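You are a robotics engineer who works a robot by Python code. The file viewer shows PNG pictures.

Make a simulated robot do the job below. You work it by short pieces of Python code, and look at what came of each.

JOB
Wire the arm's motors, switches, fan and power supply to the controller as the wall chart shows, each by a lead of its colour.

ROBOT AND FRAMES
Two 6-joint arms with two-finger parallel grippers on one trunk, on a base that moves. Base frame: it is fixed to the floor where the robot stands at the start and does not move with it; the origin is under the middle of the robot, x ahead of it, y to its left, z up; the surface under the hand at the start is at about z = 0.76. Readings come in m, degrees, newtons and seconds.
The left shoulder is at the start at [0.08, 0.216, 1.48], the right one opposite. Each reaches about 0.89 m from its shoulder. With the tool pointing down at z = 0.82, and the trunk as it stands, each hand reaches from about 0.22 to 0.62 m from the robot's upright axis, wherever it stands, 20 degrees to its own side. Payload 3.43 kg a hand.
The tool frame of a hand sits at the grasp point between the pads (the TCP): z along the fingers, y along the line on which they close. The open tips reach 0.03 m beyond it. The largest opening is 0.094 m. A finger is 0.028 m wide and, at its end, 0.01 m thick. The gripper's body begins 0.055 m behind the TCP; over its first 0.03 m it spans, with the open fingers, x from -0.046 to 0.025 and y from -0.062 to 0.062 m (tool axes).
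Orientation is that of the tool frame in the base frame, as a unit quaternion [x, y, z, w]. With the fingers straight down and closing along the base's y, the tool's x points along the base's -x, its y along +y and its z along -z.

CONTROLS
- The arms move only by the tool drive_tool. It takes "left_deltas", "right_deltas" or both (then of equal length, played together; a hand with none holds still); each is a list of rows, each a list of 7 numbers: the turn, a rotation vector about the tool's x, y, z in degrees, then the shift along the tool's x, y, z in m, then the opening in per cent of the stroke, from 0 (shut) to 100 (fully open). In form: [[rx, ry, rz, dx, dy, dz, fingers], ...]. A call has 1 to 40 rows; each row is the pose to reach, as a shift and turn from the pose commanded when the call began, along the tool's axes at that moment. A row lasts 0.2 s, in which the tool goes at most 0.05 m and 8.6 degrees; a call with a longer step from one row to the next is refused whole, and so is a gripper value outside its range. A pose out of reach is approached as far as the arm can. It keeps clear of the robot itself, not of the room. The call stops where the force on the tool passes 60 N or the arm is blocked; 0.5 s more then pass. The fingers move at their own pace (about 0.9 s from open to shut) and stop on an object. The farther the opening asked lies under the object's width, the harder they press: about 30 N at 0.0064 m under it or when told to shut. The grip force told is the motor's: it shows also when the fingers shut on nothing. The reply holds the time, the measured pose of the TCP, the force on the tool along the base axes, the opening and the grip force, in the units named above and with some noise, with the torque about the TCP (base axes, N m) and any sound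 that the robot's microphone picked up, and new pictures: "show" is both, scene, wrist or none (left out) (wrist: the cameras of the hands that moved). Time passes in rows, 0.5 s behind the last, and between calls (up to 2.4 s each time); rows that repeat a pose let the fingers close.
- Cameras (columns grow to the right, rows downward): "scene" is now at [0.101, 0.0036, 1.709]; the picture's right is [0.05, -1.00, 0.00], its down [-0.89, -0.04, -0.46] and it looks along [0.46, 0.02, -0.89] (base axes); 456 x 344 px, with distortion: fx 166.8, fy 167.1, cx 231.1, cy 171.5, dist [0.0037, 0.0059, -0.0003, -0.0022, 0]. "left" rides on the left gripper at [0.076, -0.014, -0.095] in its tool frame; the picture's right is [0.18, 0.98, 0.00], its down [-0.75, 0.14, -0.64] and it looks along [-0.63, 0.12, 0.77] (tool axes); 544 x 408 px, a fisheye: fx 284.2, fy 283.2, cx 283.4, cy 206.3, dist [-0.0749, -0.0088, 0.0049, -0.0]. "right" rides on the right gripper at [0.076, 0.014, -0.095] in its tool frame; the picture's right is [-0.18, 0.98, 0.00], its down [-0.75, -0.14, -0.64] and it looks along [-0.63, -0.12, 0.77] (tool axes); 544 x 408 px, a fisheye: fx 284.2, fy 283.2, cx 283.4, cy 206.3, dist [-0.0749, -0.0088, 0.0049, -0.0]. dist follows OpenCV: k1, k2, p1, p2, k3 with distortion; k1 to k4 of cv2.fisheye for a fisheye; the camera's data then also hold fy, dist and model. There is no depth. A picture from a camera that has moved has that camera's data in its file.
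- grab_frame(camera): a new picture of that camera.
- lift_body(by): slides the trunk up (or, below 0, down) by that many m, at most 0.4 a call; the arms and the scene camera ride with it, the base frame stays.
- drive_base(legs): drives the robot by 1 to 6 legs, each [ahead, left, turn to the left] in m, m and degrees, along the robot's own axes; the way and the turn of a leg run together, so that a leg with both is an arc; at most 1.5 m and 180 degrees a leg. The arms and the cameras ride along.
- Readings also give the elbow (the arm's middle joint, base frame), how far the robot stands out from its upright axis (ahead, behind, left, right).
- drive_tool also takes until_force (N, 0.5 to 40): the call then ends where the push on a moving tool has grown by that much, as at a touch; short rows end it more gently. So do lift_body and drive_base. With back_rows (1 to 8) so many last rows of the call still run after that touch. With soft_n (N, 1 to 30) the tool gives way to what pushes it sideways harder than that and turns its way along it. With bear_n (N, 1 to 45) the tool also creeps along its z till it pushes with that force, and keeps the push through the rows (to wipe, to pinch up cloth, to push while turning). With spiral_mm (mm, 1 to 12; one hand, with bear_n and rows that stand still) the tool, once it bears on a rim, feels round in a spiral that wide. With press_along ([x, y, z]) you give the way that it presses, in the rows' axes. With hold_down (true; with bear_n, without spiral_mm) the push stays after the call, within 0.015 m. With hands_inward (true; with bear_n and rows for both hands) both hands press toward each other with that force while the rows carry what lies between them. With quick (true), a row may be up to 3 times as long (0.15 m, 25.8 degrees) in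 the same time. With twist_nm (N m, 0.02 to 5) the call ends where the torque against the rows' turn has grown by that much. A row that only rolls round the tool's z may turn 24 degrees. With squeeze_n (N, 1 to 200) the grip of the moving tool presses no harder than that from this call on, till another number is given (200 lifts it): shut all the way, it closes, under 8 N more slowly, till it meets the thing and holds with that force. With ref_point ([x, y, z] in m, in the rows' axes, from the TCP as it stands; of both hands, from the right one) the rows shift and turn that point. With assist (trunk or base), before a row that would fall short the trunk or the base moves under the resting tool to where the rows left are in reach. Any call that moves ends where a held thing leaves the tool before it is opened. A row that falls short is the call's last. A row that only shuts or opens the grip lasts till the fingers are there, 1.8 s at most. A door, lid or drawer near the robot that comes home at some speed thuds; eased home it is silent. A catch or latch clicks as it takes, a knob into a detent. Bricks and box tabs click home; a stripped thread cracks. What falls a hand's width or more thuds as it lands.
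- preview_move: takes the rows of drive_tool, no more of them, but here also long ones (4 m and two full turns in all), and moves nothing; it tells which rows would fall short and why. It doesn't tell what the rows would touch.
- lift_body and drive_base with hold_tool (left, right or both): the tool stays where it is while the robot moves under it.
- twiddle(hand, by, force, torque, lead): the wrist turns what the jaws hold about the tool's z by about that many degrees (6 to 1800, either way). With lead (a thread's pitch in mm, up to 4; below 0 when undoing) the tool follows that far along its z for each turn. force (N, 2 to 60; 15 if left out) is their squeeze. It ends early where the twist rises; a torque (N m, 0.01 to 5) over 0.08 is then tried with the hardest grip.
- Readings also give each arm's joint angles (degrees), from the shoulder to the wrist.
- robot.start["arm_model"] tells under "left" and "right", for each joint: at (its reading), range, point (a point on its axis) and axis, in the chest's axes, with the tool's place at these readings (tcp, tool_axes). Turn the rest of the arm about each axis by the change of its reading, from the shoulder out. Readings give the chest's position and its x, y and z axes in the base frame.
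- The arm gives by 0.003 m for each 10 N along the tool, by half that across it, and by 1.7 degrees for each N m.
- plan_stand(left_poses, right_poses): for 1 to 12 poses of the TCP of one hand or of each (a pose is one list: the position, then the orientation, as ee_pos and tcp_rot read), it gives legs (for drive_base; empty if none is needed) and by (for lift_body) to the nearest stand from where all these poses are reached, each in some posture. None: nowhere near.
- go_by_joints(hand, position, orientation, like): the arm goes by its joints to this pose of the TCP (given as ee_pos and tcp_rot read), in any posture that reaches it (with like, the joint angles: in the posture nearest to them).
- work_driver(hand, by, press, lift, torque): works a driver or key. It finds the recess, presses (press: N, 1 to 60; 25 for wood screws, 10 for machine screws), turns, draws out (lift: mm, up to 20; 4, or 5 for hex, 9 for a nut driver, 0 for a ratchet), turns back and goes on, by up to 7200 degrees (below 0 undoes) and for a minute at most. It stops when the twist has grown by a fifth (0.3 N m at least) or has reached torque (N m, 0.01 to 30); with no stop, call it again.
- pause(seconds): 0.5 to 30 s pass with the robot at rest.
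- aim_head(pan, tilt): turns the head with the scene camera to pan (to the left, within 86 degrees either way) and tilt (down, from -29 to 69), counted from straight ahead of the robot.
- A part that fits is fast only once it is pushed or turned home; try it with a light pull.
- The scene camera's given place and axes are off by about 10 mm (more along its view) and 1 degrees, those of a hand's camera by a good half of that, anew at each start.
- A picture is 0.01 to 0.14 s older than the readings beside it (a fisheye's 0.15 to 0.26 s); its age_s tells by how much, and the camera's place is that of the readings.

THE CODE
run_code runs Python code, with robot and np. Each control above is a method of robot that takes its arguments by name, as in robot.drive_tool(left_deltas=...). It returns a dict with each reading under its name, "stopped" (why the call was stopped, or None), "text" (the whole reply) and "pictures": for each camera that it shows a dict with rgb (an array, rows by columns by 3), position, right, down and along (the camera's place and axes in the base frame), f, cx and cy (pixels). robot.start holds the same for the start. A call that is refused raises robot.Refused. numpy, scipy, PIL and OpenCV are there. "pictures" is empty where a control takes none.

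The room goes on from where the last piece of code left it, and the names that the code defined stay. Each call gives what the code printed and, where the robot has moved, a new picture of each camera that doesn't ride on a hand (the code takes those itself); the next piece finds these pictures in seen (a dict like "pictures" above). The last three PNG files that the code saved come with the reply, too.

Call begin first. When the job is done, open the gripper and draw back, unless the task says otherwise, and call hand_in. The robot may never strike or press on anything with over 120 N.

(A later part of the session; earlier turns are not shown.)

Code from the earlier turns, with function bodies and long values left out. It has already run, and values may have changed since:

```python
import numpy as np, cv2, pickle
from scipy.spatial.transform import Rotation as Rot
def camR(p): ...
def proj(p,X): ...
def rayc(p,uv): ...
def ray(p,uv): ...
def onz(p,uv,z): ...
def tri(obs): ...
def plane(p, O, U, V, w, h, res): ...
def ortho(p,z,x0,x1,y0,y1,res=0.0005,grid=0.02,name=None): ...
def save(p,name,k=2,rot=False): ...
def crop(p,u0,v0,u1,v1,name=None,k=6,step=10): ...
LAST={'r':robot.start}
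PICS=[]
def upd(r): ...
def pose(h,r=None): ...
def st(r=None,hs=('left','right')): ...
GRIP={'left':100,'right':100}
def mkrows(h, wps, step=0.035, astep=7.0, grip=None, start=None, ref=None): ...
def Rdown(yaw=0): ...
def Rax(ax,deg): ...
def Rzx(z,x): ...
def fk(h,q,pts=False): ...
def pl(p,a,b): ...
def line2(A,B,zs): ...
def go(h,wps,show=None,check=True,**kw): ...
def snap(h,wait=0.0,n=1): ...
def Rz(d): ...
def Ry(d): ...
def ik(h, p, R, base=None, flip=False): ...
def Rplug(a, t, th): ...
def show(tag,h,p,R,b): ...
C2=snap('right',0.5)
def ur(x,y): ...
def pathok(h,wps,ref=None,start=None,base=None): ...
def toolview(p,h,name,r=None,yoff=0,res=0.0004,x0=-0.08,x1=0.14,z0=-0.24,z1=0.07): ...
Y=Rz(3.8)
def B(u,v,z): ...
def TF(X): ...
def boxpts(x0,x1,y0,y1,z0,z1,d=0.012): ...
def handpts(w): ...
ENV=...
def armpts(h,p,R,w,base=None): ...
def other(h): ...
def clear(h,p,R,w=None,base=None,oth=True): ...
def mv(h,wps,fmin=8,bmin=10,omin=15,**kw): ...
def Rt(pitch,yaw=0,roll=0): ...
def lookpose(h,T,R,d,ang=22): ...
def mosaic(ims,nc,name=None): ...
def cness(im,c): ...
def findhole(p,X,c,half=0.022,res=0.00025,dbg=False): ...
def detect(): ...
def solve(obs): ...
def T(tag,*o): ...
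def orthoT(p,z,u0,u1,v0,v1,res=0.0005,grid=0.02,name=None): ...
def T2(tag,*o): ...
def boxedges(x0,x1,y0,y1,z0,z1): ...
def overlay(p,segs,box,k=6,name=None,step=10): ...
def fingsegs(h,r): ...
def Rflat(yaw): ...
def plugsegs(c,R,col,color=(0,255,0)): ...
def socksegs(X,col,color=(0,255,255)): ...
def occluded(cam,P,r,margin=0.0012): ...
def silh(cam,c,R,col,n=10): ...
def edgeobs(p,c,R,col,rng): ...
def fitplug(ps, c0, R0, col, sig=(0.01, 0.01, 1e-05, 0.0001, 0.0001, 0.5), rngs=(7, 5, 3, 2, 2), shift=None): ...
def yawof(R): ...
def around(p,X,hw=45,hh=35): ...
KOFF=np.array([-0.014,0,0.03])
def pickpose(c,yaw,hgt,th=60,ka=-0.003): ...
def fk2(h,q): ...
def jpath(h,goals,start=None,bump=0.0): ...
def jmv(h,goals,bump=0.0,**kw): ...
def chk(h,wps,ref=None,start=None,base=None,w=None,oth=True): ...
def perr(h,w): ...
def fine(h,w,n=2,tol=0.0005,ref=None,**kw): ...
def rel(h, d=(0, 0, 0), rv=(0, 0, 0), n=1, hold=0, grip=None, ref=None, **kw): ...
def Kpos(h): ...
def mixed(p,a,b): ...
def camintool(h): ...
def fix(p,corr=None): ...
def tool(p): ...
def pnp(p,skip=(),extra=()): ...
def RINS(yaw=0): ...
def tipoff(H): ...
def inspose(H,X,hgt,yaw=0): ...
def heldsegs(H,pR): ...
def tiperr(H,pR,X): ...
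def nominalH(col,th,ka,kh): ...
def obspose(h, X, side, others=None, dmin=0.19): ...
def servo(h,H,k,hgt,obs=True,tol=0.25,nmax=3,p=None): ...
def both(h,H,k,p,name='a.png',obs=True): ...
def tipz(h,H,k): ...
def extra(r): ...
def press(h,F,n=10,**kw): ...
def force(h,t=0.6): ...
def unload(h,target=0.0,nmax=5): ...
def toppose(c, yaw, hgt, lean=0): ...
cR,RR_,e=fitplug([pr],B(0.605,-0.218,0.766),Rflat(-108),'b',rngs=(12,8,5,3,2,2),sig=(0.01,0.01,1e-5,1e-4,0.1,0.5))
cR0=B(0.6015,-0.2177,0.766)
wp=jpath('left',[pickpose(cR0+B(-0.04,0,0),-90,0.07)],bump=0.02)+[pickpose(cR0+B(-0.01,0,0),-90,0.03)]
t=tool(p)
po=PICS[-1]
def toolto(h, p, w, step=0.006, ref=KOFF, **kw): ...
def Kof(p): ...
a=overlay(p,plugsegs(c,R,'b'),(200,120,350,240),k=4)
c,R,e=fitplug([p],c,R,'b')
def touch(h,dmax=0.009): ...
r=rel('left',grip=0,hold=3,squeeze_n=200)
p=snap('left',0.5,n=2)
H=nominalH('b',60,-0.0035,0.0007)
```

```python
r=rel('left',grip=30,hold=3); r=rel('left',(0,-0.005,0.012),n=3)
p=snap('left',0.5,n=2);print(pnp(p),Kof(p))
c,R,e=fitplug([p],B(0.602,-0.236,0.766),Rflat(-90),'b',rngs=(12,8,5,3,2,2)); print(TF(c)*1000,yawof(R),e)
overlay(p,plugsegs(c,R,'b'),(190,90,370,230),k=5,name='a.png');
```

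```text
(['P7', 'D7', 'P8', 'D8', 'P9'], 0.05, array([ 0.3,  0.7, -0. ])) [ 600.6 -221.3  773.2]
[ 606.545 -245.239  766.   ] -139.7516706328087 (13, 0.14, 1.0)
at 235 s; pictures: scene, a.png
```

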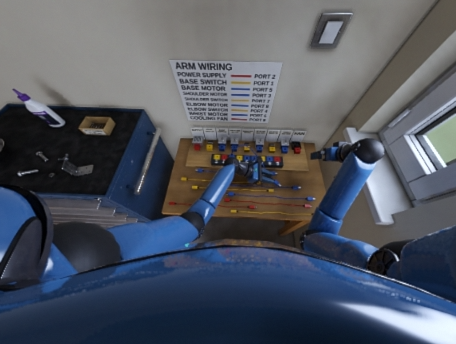

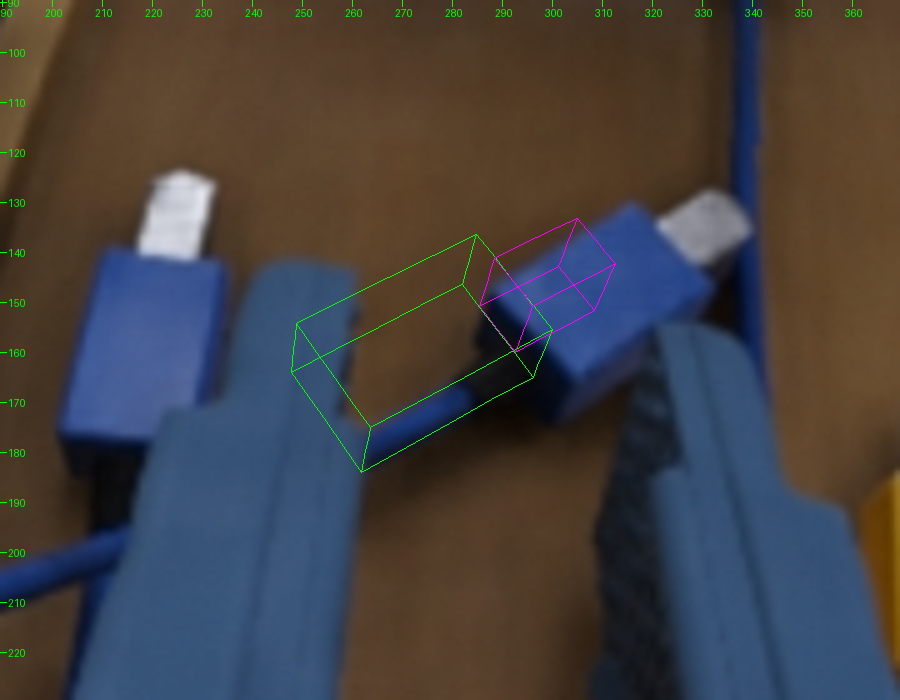

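```python
rel('left',(-0.01,0,0.04),n=4); rel('left',(-0.04,0.08,0.04),n=4)
jmv('left',[(B(0.58,0.08,0.92),Rt(20,-30))],grip=30)
w=lookpose('right',B(0.59,-0.24,0.766),Rt(12,0),0.22)
jmv('right',[w],grip=100)
pr=snap('right',0.6,n=2); print(pnp(pr))
orthoT(pr,0.766,0.50,0.70,-0.38,-0.08,res=0.0003,name='a.png');
```

```text
(['P7', 'P8', 'P9'], 0.04, array([-0.1, -0.2, -0.2]))
at 246 s; pictures: scene, a.png
```

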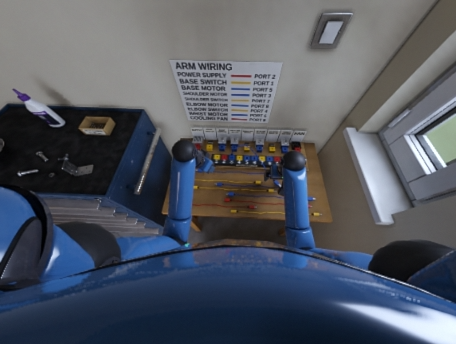

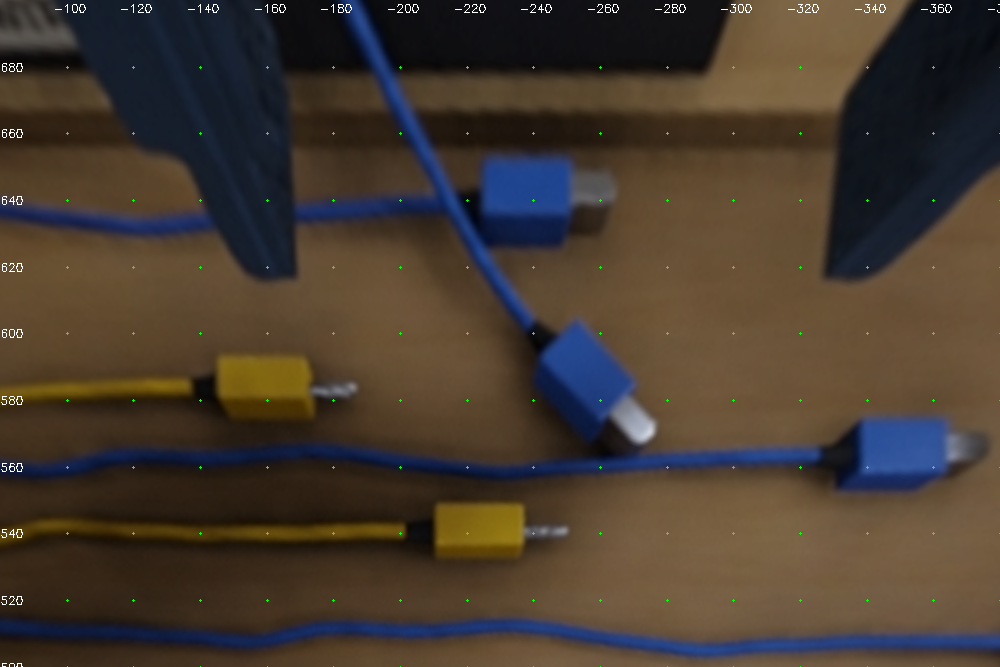

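```python
TIP=np.array([0,0,0.03])
def wrap(a): return (a+180)%360-180
def bladepose(c,yaw,hgt,gap=0.0015):
    return toppose(np.array(c)+Rflat(yaw)[:,0]*(0.013+gap+0.014),wrap(yaw+180),hgt)
c,R,e=fitplug([pr],B(0.586,-0.255,0.766),Rflat(-140),'b',rngs=(10,7,5,3,2,2),sig=(0.01,0.01,0.001,0.1,0.1,0.5)); print(TF(c)*1000,yawof(R),TF(R.T),e)
wp=jpath('right',[bladepose(c,yawof(R),0.05)])+[bladepose(c,yawof(R),0.022)]
print(chk('right',wp,w=0.094)); mv('right',wp,grip=23)
p=snap('right',0.5,n=2);print(pnp(p))
c,R,e=fitplug([p],c,Rflat(yawof(R)),'b'); print(TF(c)*1000,yawof(R),e)
a=overlay(p,plugsegs(c,R,'b'),(200,120,350,240),k=4)
toolto('right',p,bladepose(c,yawof(R),0.0055),ref=TIP,until_force=3)
p=snap('right',0.5,n=2);print(pnp(p))
c,R,e=fitplug([p],c,R,'b'); print(TF(c)*1000,yawof(R),e); t=tool(p); print('plug in tool',(c-t[0])@t[1]*1000)
mosaic([a,overlay(p,plugsegs(c,R,'b'),(200,120,350,240),k=4)],2,'a.png');
```

```text
[ 585.155 -254.61   766.235] -131.5493057140754 [[-0.655 -0.739 -0.155]
 [ 0.752 -0.658 -0.039]
 [-0.073 -0.142  0.987]] (68, 0.19, 0.97)
{'n': 9, 'joint': 1, 'fing': 22.0, 'fw': 'table', 'body': 71, 'bw': 'ctrl', 'oth': 190}
[]
[ 585.064 -254.49   766.235] -135.95890680432458 (30, 0.15, 1.0)
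[]
[ 586.869 -253.442  766.235] -135.41401590081063 (30, 0.05, 1.0)
plug in tool [-30.073   0.532  29.986]
at 250 s; pictures: scene, a.png
```

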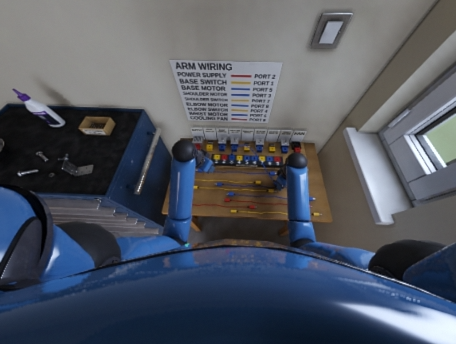

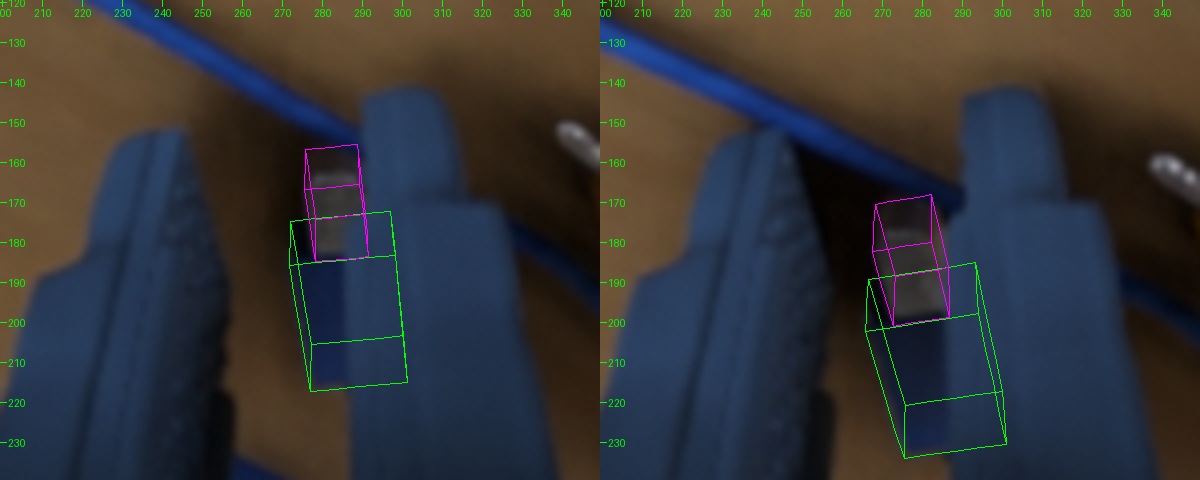

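```python
rel('right',TF(-R[:,0])*0.001+[0,0,-0.0005],until_force=3)
r=rel('right',grip=0,hold=3,squeeze_n=200); print(r['right_gripper_width'],r['right_gripper_force'],r['right_wrist_force'])
r=rel('right',(0,0,0.03),n=3); print(r['right_gripper_width'],r['right_gripper_force'],r['right_wrist_force'])
HA={'col':'b','c':np.array([-0.029,0,0.0295]),'R':np.array([[1.,0,0],[0,-1,0],[0,0,-1]]).T}
def holdpose(H,c,Rp):
    R=Rp@H['R'].T; return np.array(c)-R@H['c'],R
def Rpl(yaw,dip): return Rflat(yaw)@Ry(dip)
cH=B(0.59,-0.19,0.85)
for yaw in (-90,-75,-60):
  for dip in (0,20,35):
    wA=holdpose(HA,cH,Rpl(yaw,dip)); HB=nominalH('b',65,-0.002,-0.002); wB=holdpose(HB,cH,Rpl(yaw,dip))
    print(yaw,dip,ik('right',*wA)[:2],ik('left',*wB)[:2])
```

```text
0.007 29.7 [-0.9, -0.6, -0.5]
0.007 29.9 [-0.3, 0.3, -0.2]
-90 0 (array([  -8.383,   10.497,  109.024,   -0.002, -119.509,  -81.743]), np.float64(-4.5091501222723025)) (array([-19.023,   9.316,  86.579,  62.225, -75.382, 103.799]), np.float64(39.61832066011392))
-90 20 (array([   2.996,    8.619,  106.893,   22.122, -114.921,  -83.6  ]), np.float64(0.07878089073960837)) (array([-25.055,  13.066,  93.314,  39.973, -84.874, 119.333]), np.float64(30.12578683638806))
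-90 35 (array([  10.29 ,    8.039,  101.127,   37.329, -111.513,  -87.023]), np.float64(3.4866338384997135)) (array([-30.664,  17.869,  93.053,  25.5  , -94.017, 126.441]), np.float64(20.983168047033914))
-75 0 (array([  -8.369,   11.602,  107.523,   -0.002, -119.113,  -96.757]), np.float64(-4.112925678074006)) (array([-22.847,   1.616,  95.997,  55.407, -60.211, 115.794]), np.float64(51.003043221235785))
-75 20 (array([   2.292,   12.749,  101.356,   21.797, -118.494,  -97.66 ]), np.float64(-3.4938326604497263)) (array([-28.317,   7.67 , 100.455,  31.945, -75.981, 134.66 ]), np.float64(37.339907236261865))
-75 35 (array([   8.632,   14.16 ,   92.934,   36.283, -117.483,  -99.534]), np.float64(-2.483125092733758)) (array([-33.049,  14.425,  98.017,  19.474, -89.203, 141.939]), np.float64(25.7967998627673))
-60 0 (array([  -8.628,   12.674,  106.043,   -0.002, -118.706, -111.498]), np.float64(-3.705615565050124)) (array([-29.597,  -4.056, 102.19 ,  40.818, -44.349, 134.432]), np.float64(37.56760615531982))
-60 20 (array([   0.777,   16.617,   95.875,   20.119, -121.441, -111.676]), np.float64(-6.441053640139046)) (array([-33.327,   3.815, 105.211,  19.862, -68.431, 152.973]), np.float64(19.02657512121783))
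-60 35 (array([   6.044,   19.886,   84.641,   33.18 , -122.21 , -112.532]), np.float64(-7.209555415496908)) (array([-36.348,  12.045, 101.32 ,  11.543, -85.553, 158.431]), np.float64(13.569343105778842))
at 253 s; pictures: scene
```

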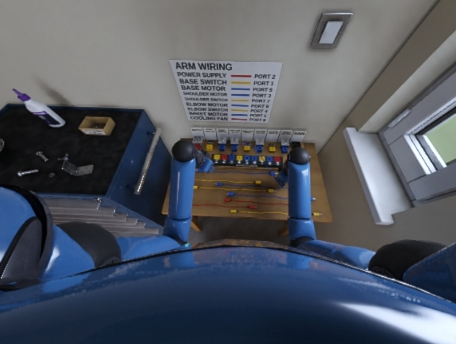

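```python
def Rpl(yaw,dip,lean=0): return Y@Ry(-lean)@Rz(yaw)@Ry(dip)
cH=B(0.595,-0.20,0.835); RH=Rpl(-90,15,15)
HB=nominalH('b',65,-0.0015,-0.003)
wA=holdpose(HA,cH,RH); wB=holdpose(HB,cH,RH); print(ik('right',*wA)[:2],ik('left',*wB)[:2])
print(chk('right',[wA])); mv('right',[wA],step=0.015,astep=5)
hov=holdpose(HB,cH+RH@[-0.012,0,0.035],RH)
wp=jpath('left',[hov],bump=0.02); print(chk('left',wp,w=0.04),chk('left',[wB],start=hov,w=0.03))
```

```text
(array([  2.002,   0.064, 114.638,  15.78 , -99.873, -89.358]), np.float64(15.126657041818177)) (array([-26.662,   7.128,  94.619,  40.677, -69.077, 106.216]), np.float64(45.92348067671239))
{'n': 8, 'joint': 5, 'fing': 38.9, 'fw': 'table', 'body': 90, 'bw': 'ctrl', 'oth': 218}
{'n': 23, 'joint': 7, 'fing': 87.2, 'fw': 'ctrl', 'body': 111, 'bw': 'ctrl', 'oth': 18} {'n': 2, 'joint': 43, 'fing': 58.2, 'fw': 'ctrl', 'body': 74, 'bw': 'ctrl', 'oth': 7}
at 256 s; pictures: scene
```

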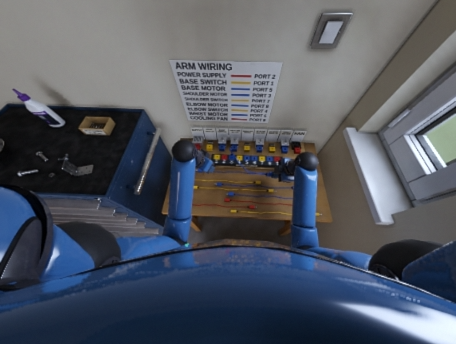

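```python
mv('left',wp,grip=38,omin=12)
pl_=snap('left',0.6,n=2); pr=snap('right',0,n=2); print(pnp(pl_),pnp(pr))
t=tool(pr); c0=t[0]+t[1]@HA['c']; R0=t[1]@HA['R']
c,R,e=fitplug([pl_],c0,R0,'b',sig=(0.003,0.003,0.002,0.01,0.03,0.01)); print(TF(c)*1000,(c-c0)@R0*1000,np.degrees(Rot.from_matrix(R0.T@R).as_rotvec()),e)
mosaic([overlay(pl_,plugsegs(c,R,'b')+fingsegs('right',pl_['r']),(200,110,360,260),k=4),overlay(pr,plugsegs(c,R,'b'),(200,110,360,260),k=4)],2,'a.png'); save(pl_,'b.png'); save(pr,'c.png')
```

```text
(['P8', 'P9'], 0.04, array([-0.2,  0.7, -0.4])) (['P7', 'P8', 'D8', 'P9'], 0.05, array([-0.5, -0.2,  0.1]))
[ 592.577 -203.289  834.443] [ 2.066 -0.424 -0.303] [-0.045  0.166  0.03 ] (44, 0.01, 0.91)
at 262 s; pictures: scene, a.png, b.png, c.png
```

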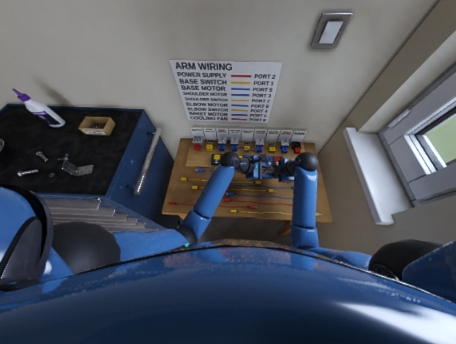

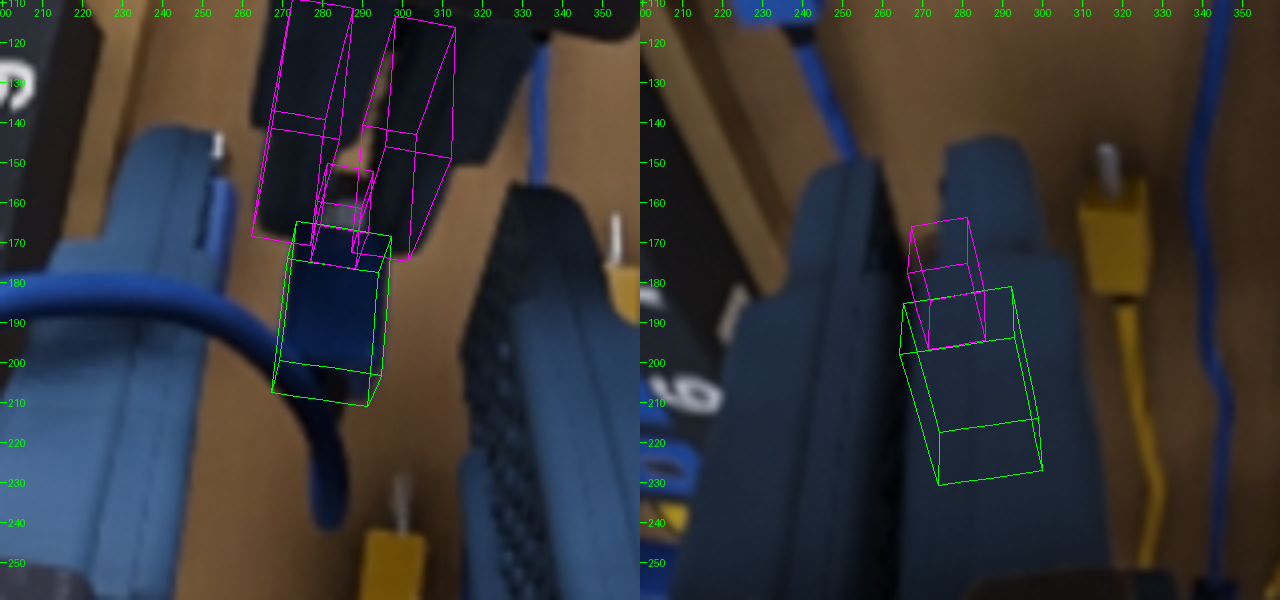

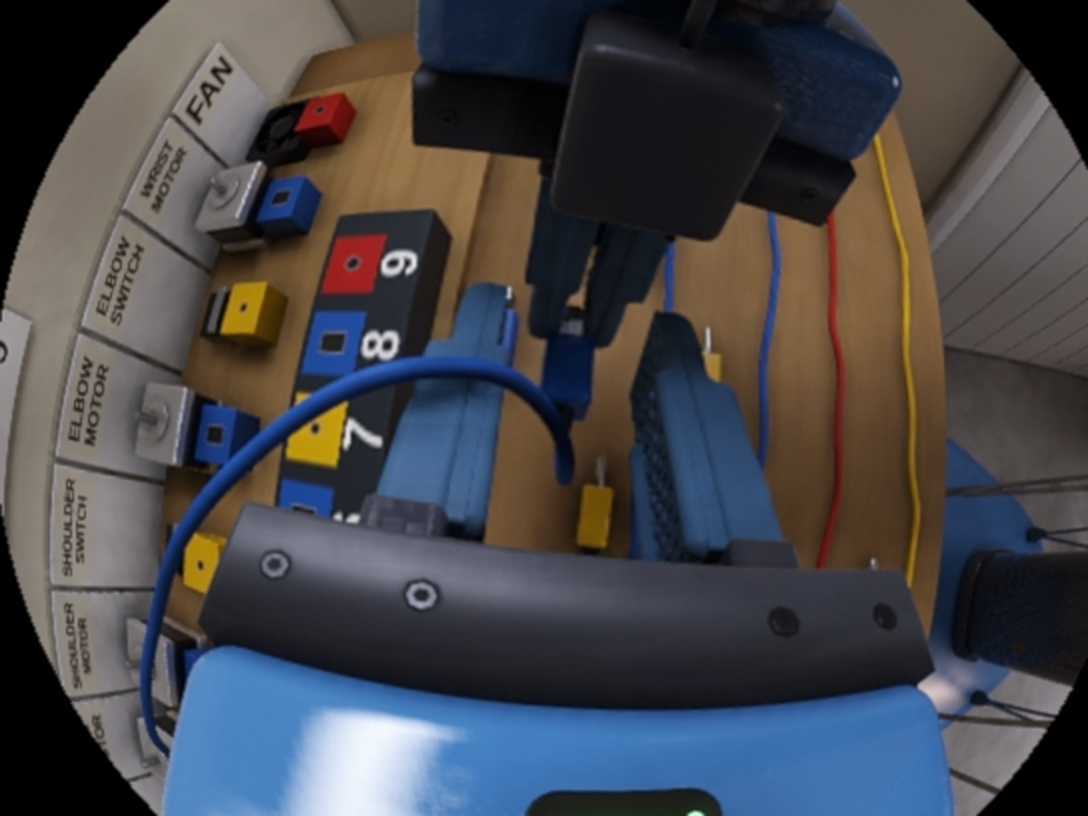

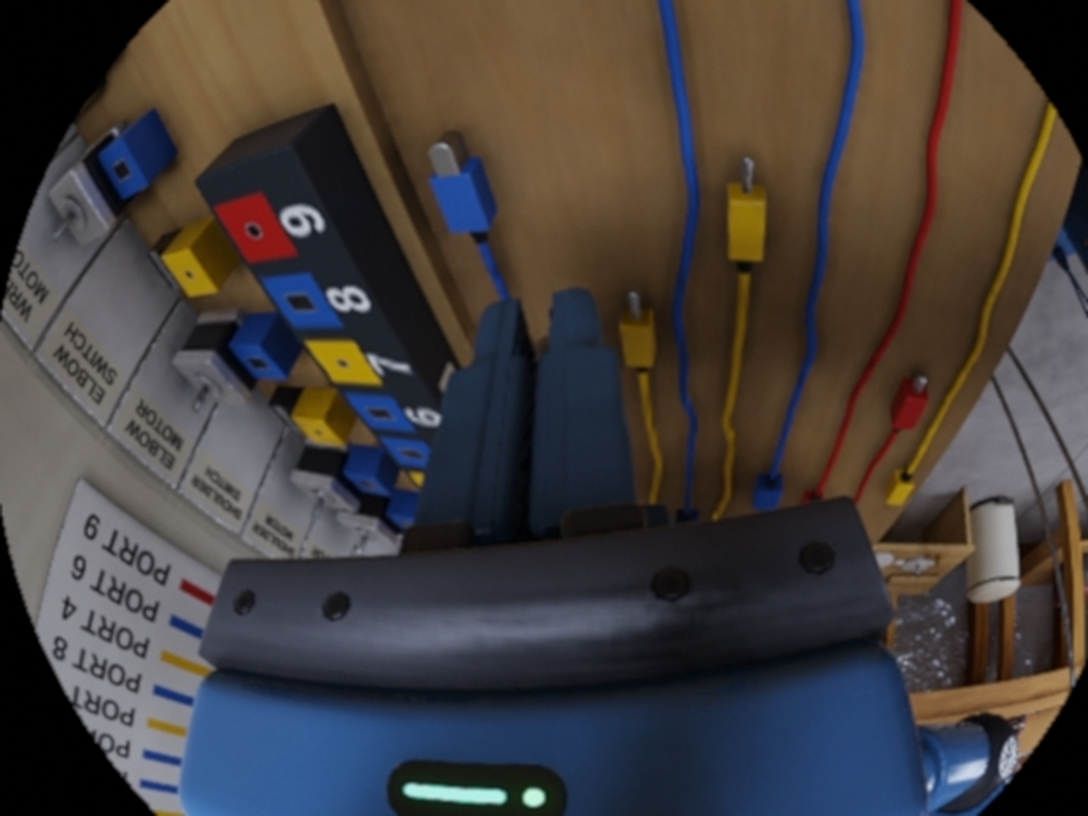

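```python
pp,RR=pose('left')
rel('left',TF(-RR[:,2])*0.08+[-0.02,0,-0.01],n=6,until_force=4)
rel('left',(-0.07,0,0),n=4)
p=snap('left',0.5); save(p,'a.png',k=1)
w1=holdpose(HB,cH+RH@[-0.012,0,0.03]+B(-0.07,0,0),RH)
print(chk('left',[w1]))
```

```text
STOPPED stopped in row 5 (left hand): the force on the tool changed by as much as was asked; the commanded pose now lies on the row's line, as far along as the tool got
STOPPED stopped in row 4 (right hand): the held thing left the tool; the commanded pose is now the measured one
{'n': 2, 'joint': 30, 'fing': 90.8, 'fw': 'table', 'body': 111, 'bw': 'table', 'oth': 17}
at 268 s; pictures: scene, a.png
```

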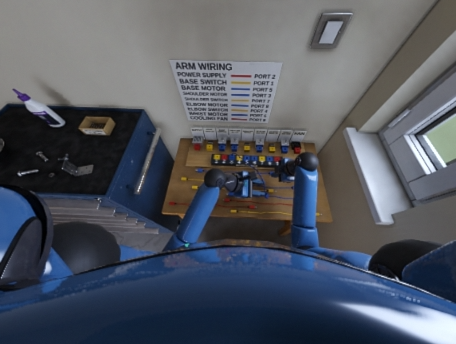

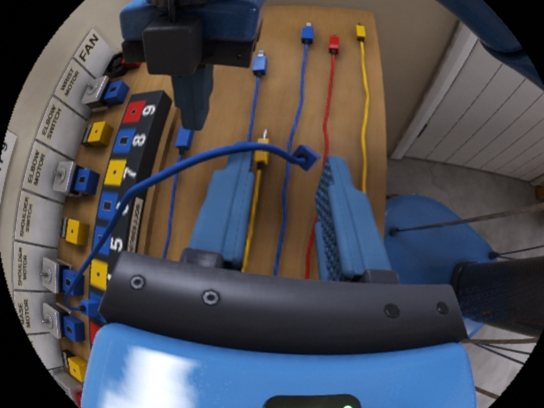

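```python
st()
print(TF(pose('left')[0]),Kpos('left'))
w=(B(0.60,-0.33,0.88),Rt(50,90)); wp=jpath('right',[w]); print(chk('right',wp,w=0.094))
mv('right',wp,grip=100)
pr=snap('right',0.5); save(pr,'a.png',rot=True); pl_=snap('left'); save(pl_,'b.png')
```

```text
left p [ 0.496 -0.104  0.917] z [ 0.215 -0.754 -0.621] x [-0.144 -0.653  0.743] F [0.1, -0.1, -0.7] w 0.0357 0.2 q [-27.2, -7.9, 0.0, 122.7, 38.2, -79.1, 115.9]
right p [ 0.601 -0.197  0.857] z [ 0.234  0.284 -0.93 ] x [ 0.128 -0.957 -0.26 ] F [0.2, 0.7, -0.4] w 0.0 23.0 q [2.4, -0.3, 0.0, 115.0, 16.4, -99.8, -89.3]
stopped None clock 267.2 base [0.1225, -0.0524, 3.8] chest [0.1207, -0.0527, 1.3095]
[ 0.489 -0.136  0.917] [ 496.1 -150.5  888.5]
{'n': 6, 'joint': -5, 'fing': 25.9, 'fw': 'ctrl', 'body': 4, 'bw': 'sill', 'oth': 54}
Traceback (most recent call last):
  File "code53", line 5, in <module>
    mv('right',wp,grip=100)
    ~~^^^^^^^^^^^^^^^^^^^^^
RuntimeError: {'n': 6, 'joint': -5, 'fing': 25.9, 'fw': 'ctrl', 'body': 4, 'bw': 'sill', 'oth': 54}
at 268 s; pictures: none, as the robot has not moved
```

```python
w=(B(0.60,-0.27,0.86),Rt(30,100)); wp=jpath('right',[w]); print(chk('right',wp,w=0.094))
mv('right',wp,grip=100)
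pr=snap('right',0.5); save(pr,'a.png',rot=True); pl_=snap('left'); save(pl_,'b.png')
```

```text
{'n': 4, 'joint': -3, 'fing': 26.5, 'fw': 'ctrl', 'body': 94, 'bw': 'ctrl', 'oth': 52}
Traceback (most recent call last):
  File "code54", line 3, in <module>
    mv('right',wp,grip=100)
    ~~^^^^^^^^^^^^^^^^^^^^^
RuntimeError: {'n': 4, 'joint': -3, 'fing': 26.5, 'fw': 'ctrl', 'body': 94, 'bw': 'ctrl', 'oth': 52}
at 268 s; pictures: none, as the robot has not moved
```

```python
r=upd(robot.lift_body(by=0.04,hold_tool='both')); st()
w=(B(0.61,-0.27,0.86),Rt(30,90)); wp=jpath('right',[w]); print(chk('right',wp,w=0.094))
mv('right',wp,grip=100)
pr=snap('right',0.5); save(pr,'a.png',rot=True); pl_=snap('left'); save(pl_,'b.png')
```

```text
left p [ 0.495 -0.103  0.917] z [ 0.211 -0.756 -0.619] x [-0.144 -0.651  0.745] F [-0.1, -0.2, 0.5] w 0.0357 0.0 q [-27.3, -9.6, 0.0, 117.0, 39.3, -73.3, 111.2]
right p [ 0.601 -0.197  0.857] z [ 0.234  0.284 -0.93 ] x [ 0.128 -0.957 -0.26 ] F [-0.4, 0.7, 0.0] w 0.0 23.3 q [2.4, -1.8, 0.0, 109.5, 16.1, -93.1, -91.3]
stopped None clock 269.4 base [0.1225, -0.0524, 3.8] chest [0.1203, -0.0523, 1.3492]
{'n': 4, 'joint': 7, 'fing': 24.9, 'fw': 'ctrl', 'body': 97, 'bw': 'ctrl', 'oth': 52}
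at 271 s; pictures: scene, a.png, b.png
```

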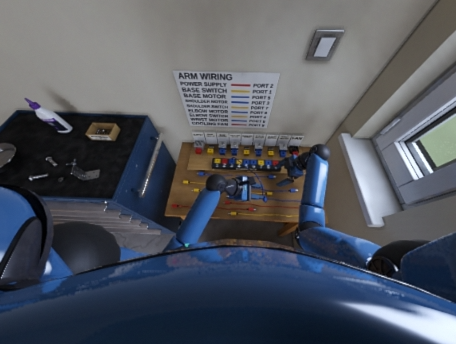

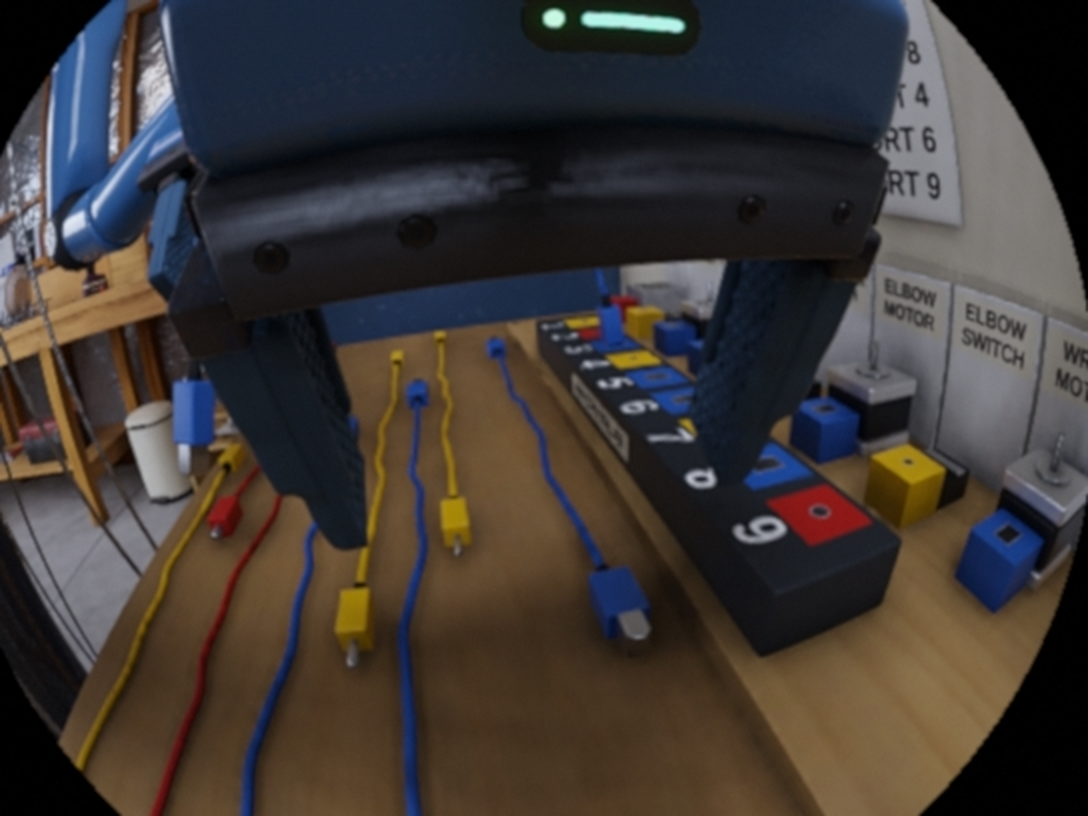

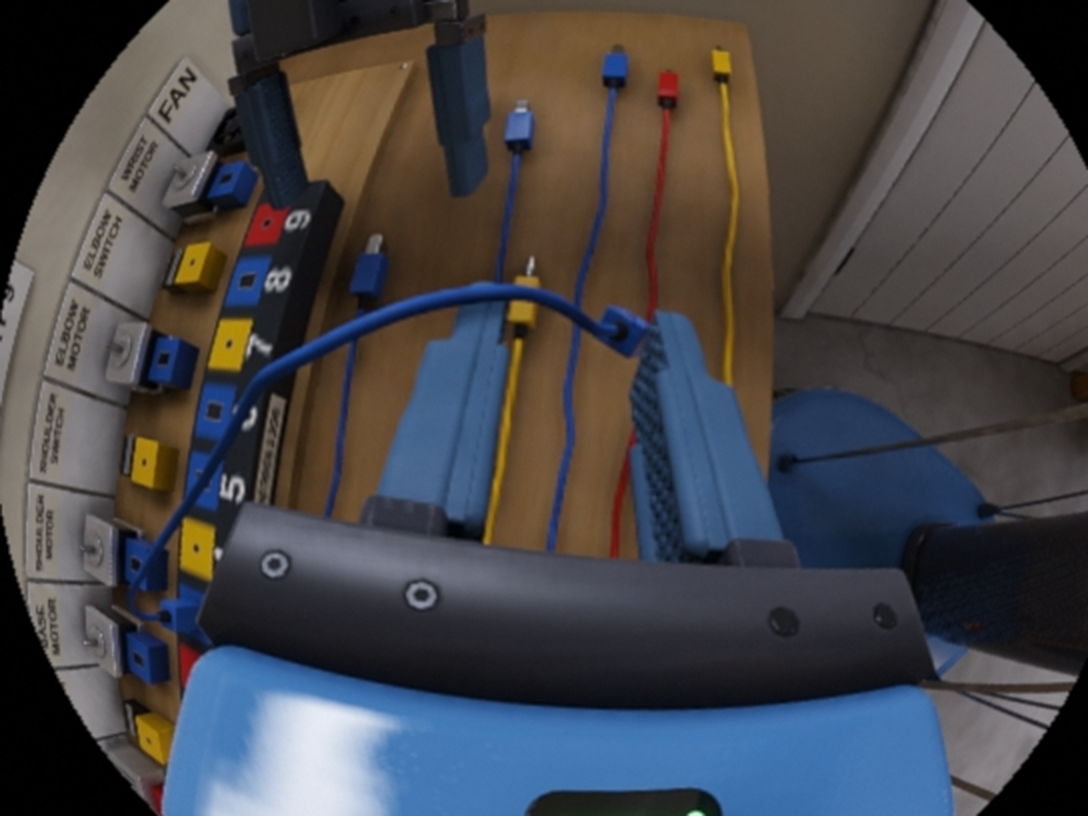

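```python
class Stop(Exception): pass
def rel(h,d=(0,0,0),rv=(0,0,0),n=1,hold=0,grip=None,ref=None,ok=False,**kw):
    p,R=pose(h)
    if grip is not None: GRIP[h]=grip
    ref=np.zeros(3) if ref is None else np.array(ref)
    rows=[]
    for i in list(range(1,n+1))+[n]*hold:
        s=i/n;rl=R.T@Y@np.array(rv,float)*s;Rr=Rot.from_rotvec(np.radians(rl)).as_matrix()
        rows.append([float(a) for a in list(rl)+list(R.T@Y@np.array(d,float)*s+ref-Rr@ref)+[GRIP[h]]])
    r=upd(robot.drive_tool(**{h+'_deltas':rows},**kw))
    ex=[l for l in extra(r) if not l.startswith('stopped')]
    if ex: print(ex)
    if r['stopped']:
        if not ok or 'as was asked' not in r['stopped']: raise Stop(r['stopped']+' F='+str(r[h+'_wrist_force']))
    return r
_go=go
def go(h,wps,**kw):
    r=_go(h,wps,**kw); ex=[l for l in extra(r) if not l.startswith('stopped')]
    if ex: print(ex)
    if r['stopped']: raise Stop(r['stopped']+' F='+str(r[h+'_wrist_force']))
    return r
def touch(h,dmax=0.009):
    r=rel(h,(0,0,-dmax),n=int(dmax/0.001),until_force=2.5,ok=True)
    p=snap(h,0.5,n=2);pnp(p);print('touch',Kof(p),LAST['r'][h+'_wrist_force']);return p
X=T2('plug',(pl_,(623/2,331/2)),(pr,ur(194,412)))
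jmv('right',[(B(0.60,-0.39,0.88),Rt(25,50))])
rel('left',(0.09,-0.07,-0.02),n=14)
pr=snap('right',0.5); save(pr,'a.png',rot=True); pl_=snap('left'); save(pl_,'b.png',k=1); print(Kpos('left'))
```

```text
plug [ 483.4 -183.9  845.7] [(0.2, -0.1), (-0.2, 0.0)]
Traceback (most recent call last):
  File "code56", line 27, in <module>
    jmv('right',[(B(0.60,-0.39,0.88),Rt(25,50))])
    ~~~^^^^^^^^^^^^^^^^^^^^^^^^^^^^^^^^^^^^^^^^^^
RuntimeError: {'n': 7, 'joint': 8, 'fing': 27.7, 'fw': 'ctrl', 'body': 3, 'bw': 'sill', 'oth': 109}
at 271 s; pictures: none, as the robot has not moved
```

```python
jmv('right',[(B(0.60,-0.37,0.87),Rt(25,35))])
rel('left',(0.10,-0.05,-0.025),n=14)
pr=snap('right',0.5); save(pr,'a.png',rot=True); pl_=snap('left'); save(pl_,'b.png',k=1); print(Kpos('left'))
```

```text
[ 595.1 -198.6  866. ]
at 278 s; pictures: scene, a.png, b.png
```

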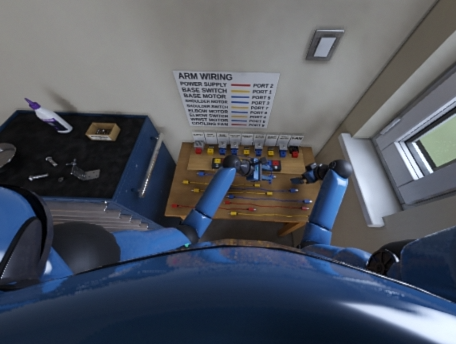

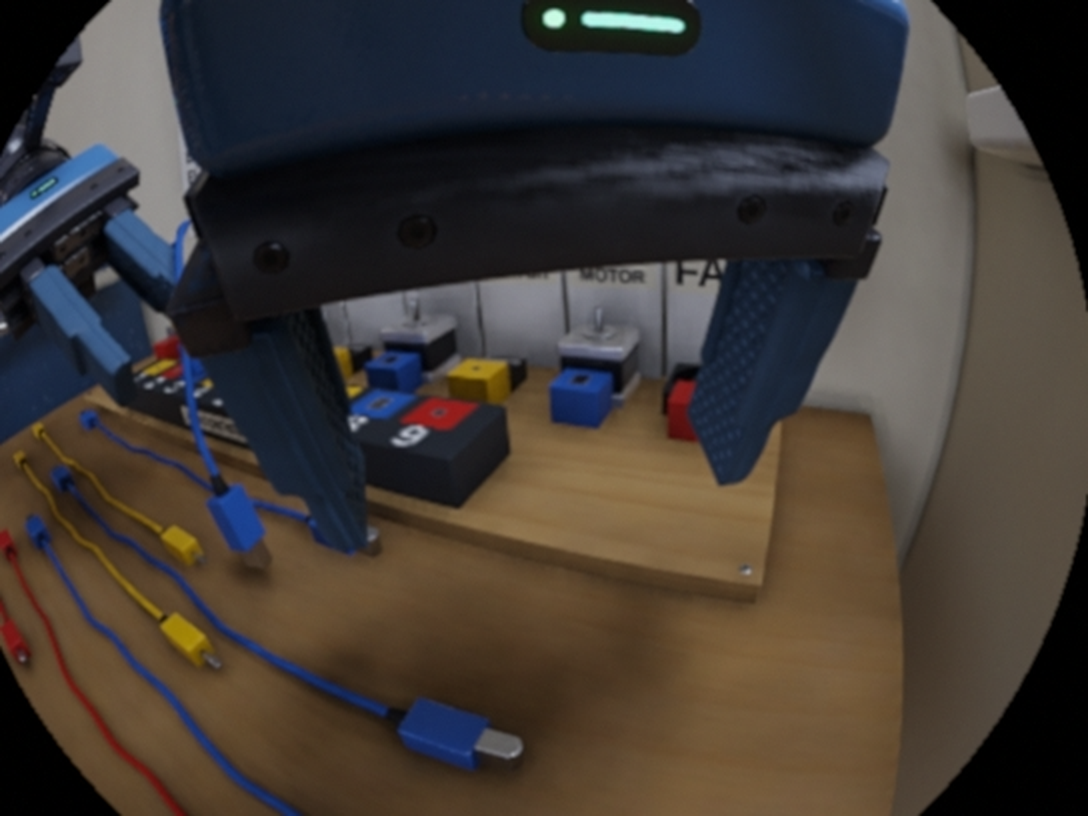

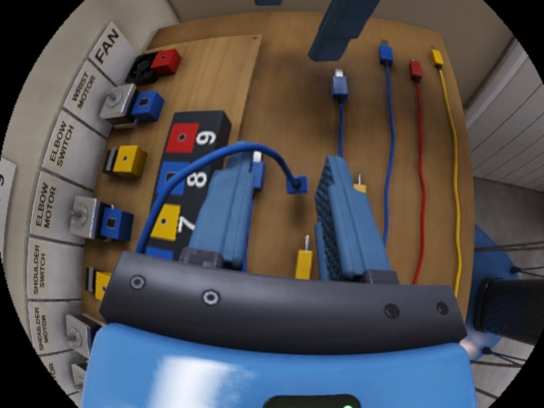

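```python
rel('left',(0.0,0.015,-0.045),n=10)
a=snap('right',0.5); b=snap('left')
rel('left',(-0.01,0.05,-0.005),n=8)
a2=snap('right',0.5); b2=snap('left'); print(Kpos('left'))
mosaic([a['rgb'][::-1,::-1],b['rgb'],a2['rgb'][::-1,::-1],b2['rgb']],2,'a.png');
```

```text
[ 586.  -135.3  815.3]
at 283 s; pictures: scene, a.png
```

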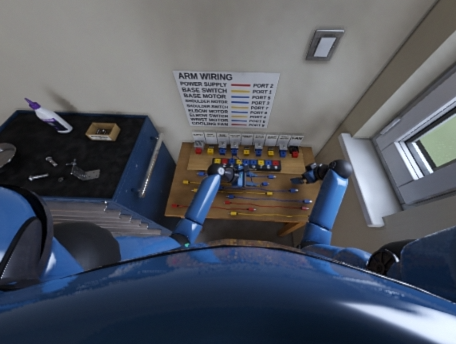

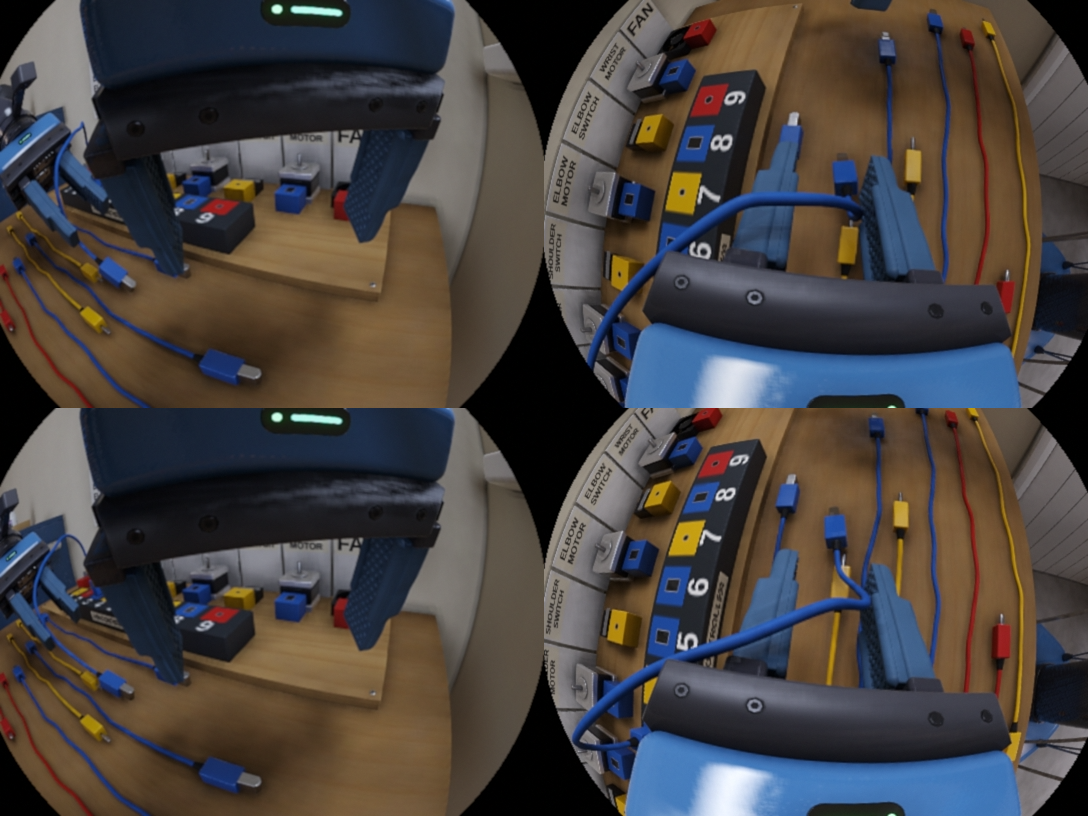

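```python
rel('left',(-0.02,0.10,0.0),n=10)
b=snap('left',0.5)
rel('left',(-0.02,0.06,0.06),n=5)
jmv('left',[(B(0.56,0.10,0.90),Rt(20,-40))])
w=lookpose('right',B(0.60,-0.22,0.766),Rt(20,20),0.20)
jmv('right',[w],grip=100)
pr=snap('right',0.6,n=2); print(pnp(pr)); pl_=snap('left')
mosaic([b['rgb'],pl_['rgb'][::-1,::-1]],2,'b.png')
orthoT(pr,0.766,0.52,0.72,-0.33,-0.05,res=0.0003,name='a.png');
```

```text
[]
at 295 s; pictures: scene, b.png, a.png
```

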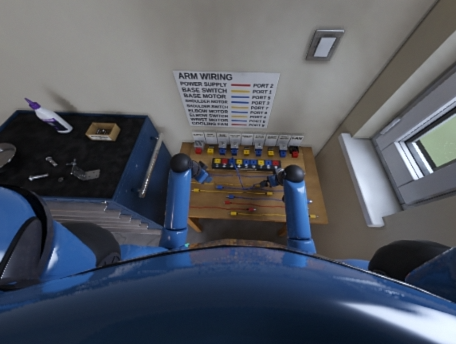

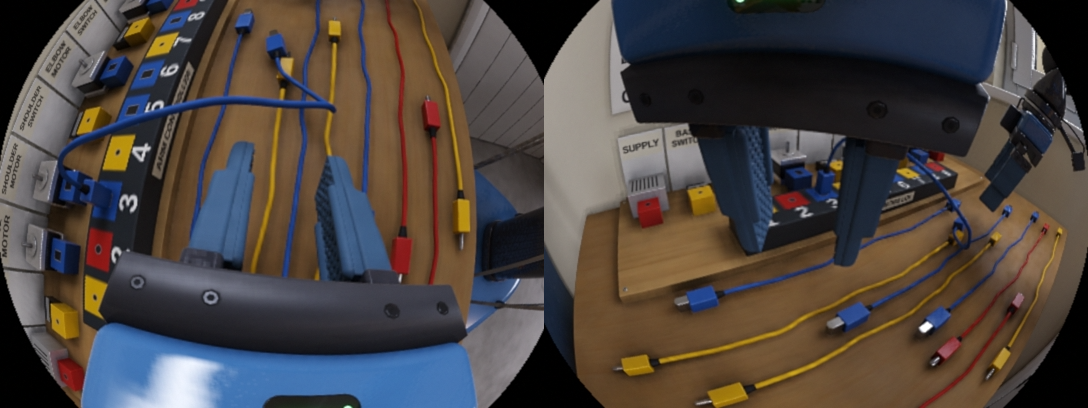

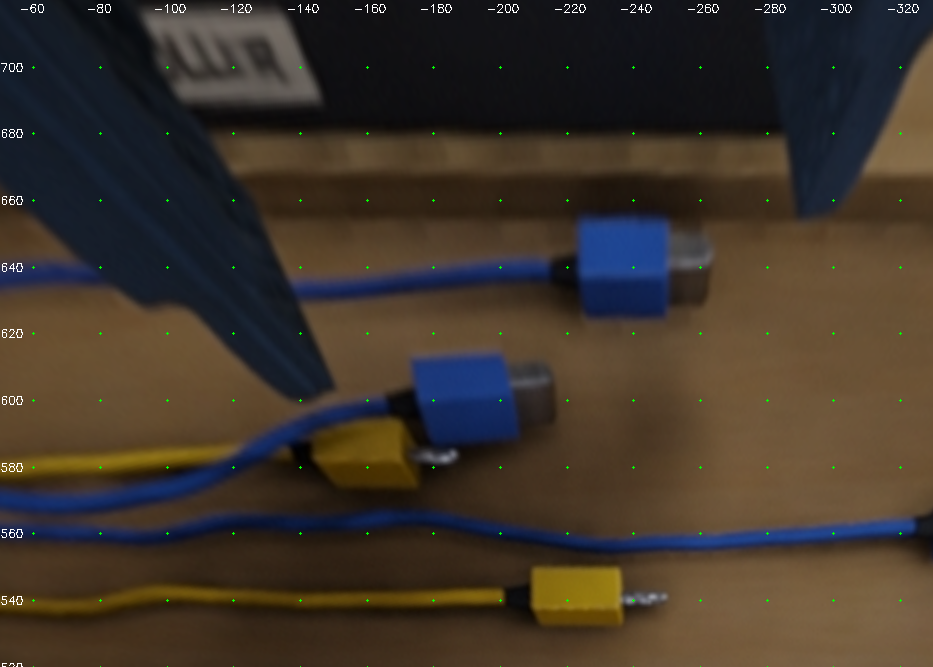

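```python
w=lookpose('right',B(0.60,-0.19,0.766),Rt(25,90),0.19,ang=20)
jmv('right',[w],grip=100)
pr2=snap('right',0.6,n=2); print(pnp(pr2))
def Rx(d): return Rax([1,0,0],d)
def fitroll(ps,c0,yaw,col,rolls=(-90,-60,-30,0,30,60),zs=0.002):
    out=[]
    for ro in rolls:
        c,R,e=fitplug(ps,c0,Rflat(yaw)@Rx(ro),col,sig=(0.005,0.003,0.003,0.3,0.1,0.15),rngs=(8,5,3,2,2)); out.append((e[0]*e[2],c,R,e))
    out.sort(key=lambda o:-o[0])
    for o in out[:2]: print((TF(o[1])*1000).round(1),'yaw,dip,roll',Rot.from_matrix(Y.T@o[2]).as_euler('ZYX',degrees=True).round(1),o[3])
    return out[0][1:3]
c,R=fitroll([pr,pr2],B(0.599,-0.188,0.767),-88,'b')
mosaic([overlay(q,s,around(q,c,40,35),k=6) for q in (pr,pr2) for s in (plugsegs(c,R,'b'),[])],2,'a.png');
```

```text
(['P7', 'P8', 'P9'], 0.05, array([-0.1, -0.3,  0.1]))
[ 596.8 -191.6  769.9] yaw,dip,roll [-79.1   6.1 -11.6] (127, 0.23, 0.98)
[ 596.8 -191.5  769.9] yaw,dip,roll [-79.1   6.  -11.4] (127, 0.23, 0.98)
at 299 s; pictures: scene, a.png
```

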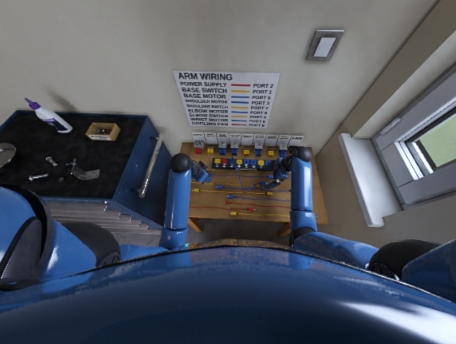

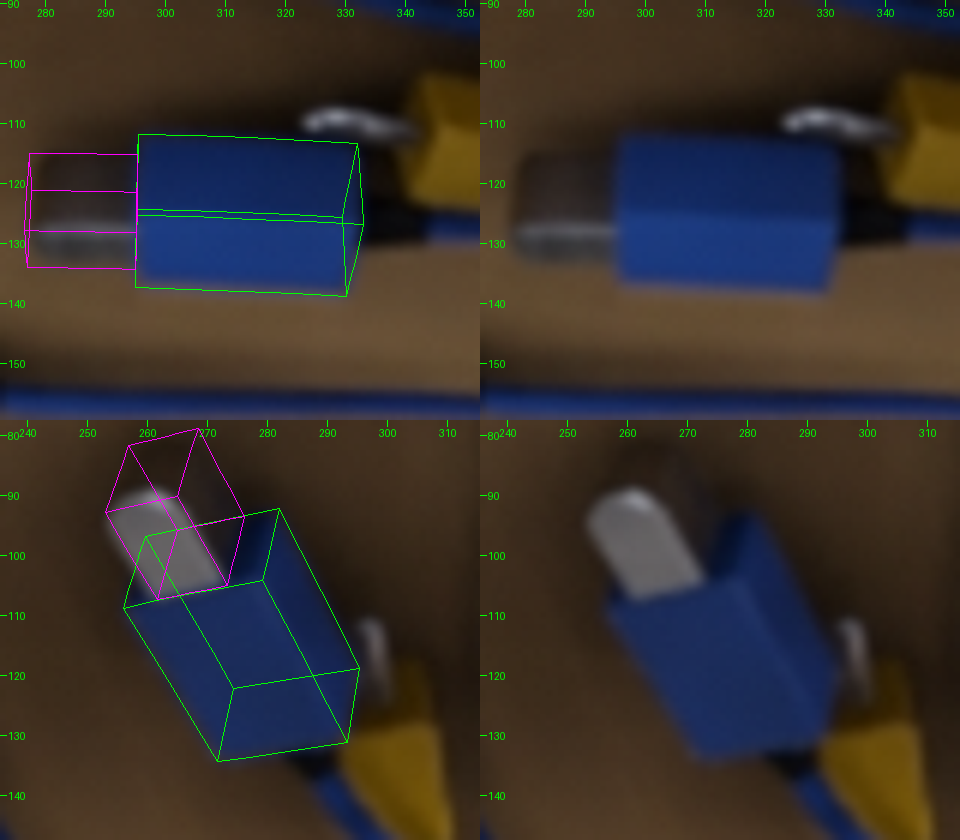

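```python
Rg=Rflat(-79.5)@Ry(5)@Rx(-4)
HA={'col':'b','c':np.array([-0.0285,0,0.0275]),'R':np.array([[1.,0,0],[0,-1,0],[0,0,-1]]).T}
wg=holdpose(HA,c,Rg); print(clear('right',*wg,w=0.02))
wp=jpath('right',[(wg[0]+[0,0,0.04],wg[1])])+[(wg[0]+[0,0,0.018],wg[1])]
mv('right',wp,grip=22)
p=snap('right',0.5,n=2);print(pnp(p))
c2,R2,e=fitplug([p],c,R,'b',sig=(0.003,0.003,0.0002,0.001,0.001,0.03)); print(TF(c2-c)*1000,e)
wg=holdpose(HA,c2,Rg)
toolto('right',p,wg,ref=TIP,until_force=4,step=0.004)
p=snap('right',0.5,n=2);print(pnp(p))
c2,R2,e=fitplug([p],c2,R,'b',sig=(0.003,0.003,0.0002,0.001,0.001,0.03)); t=tool(p); print('plug in tool',(c2-t[0])@t[1]*1000,e)
overlay(p,plugsegs(c2,R2,'b'),(200,120,350,240),k=4,name='a.png');
```

```text
(np.float64(14.49194815934807), (np.float64(0.0023164114420962667), 'table'), (np.float64(0.041409356560650146), 'ctrl'), np.float64(0.2262243088811196))
Traceback (most recent call last):
  File "code61", line 6, in <module>
    mv('right',wp,grip=22)
    ~~^^^^^^^^^^^^^^^^^^^^
RuntimeError: {'n': 5, 'joint': 7, 'fing': 5.6, 'fw': 'ctrl', 'body': 59, 'bw': 'ctrl', 'oth': 228}
at 299 s; pictures: none, as the robot has not moved
```

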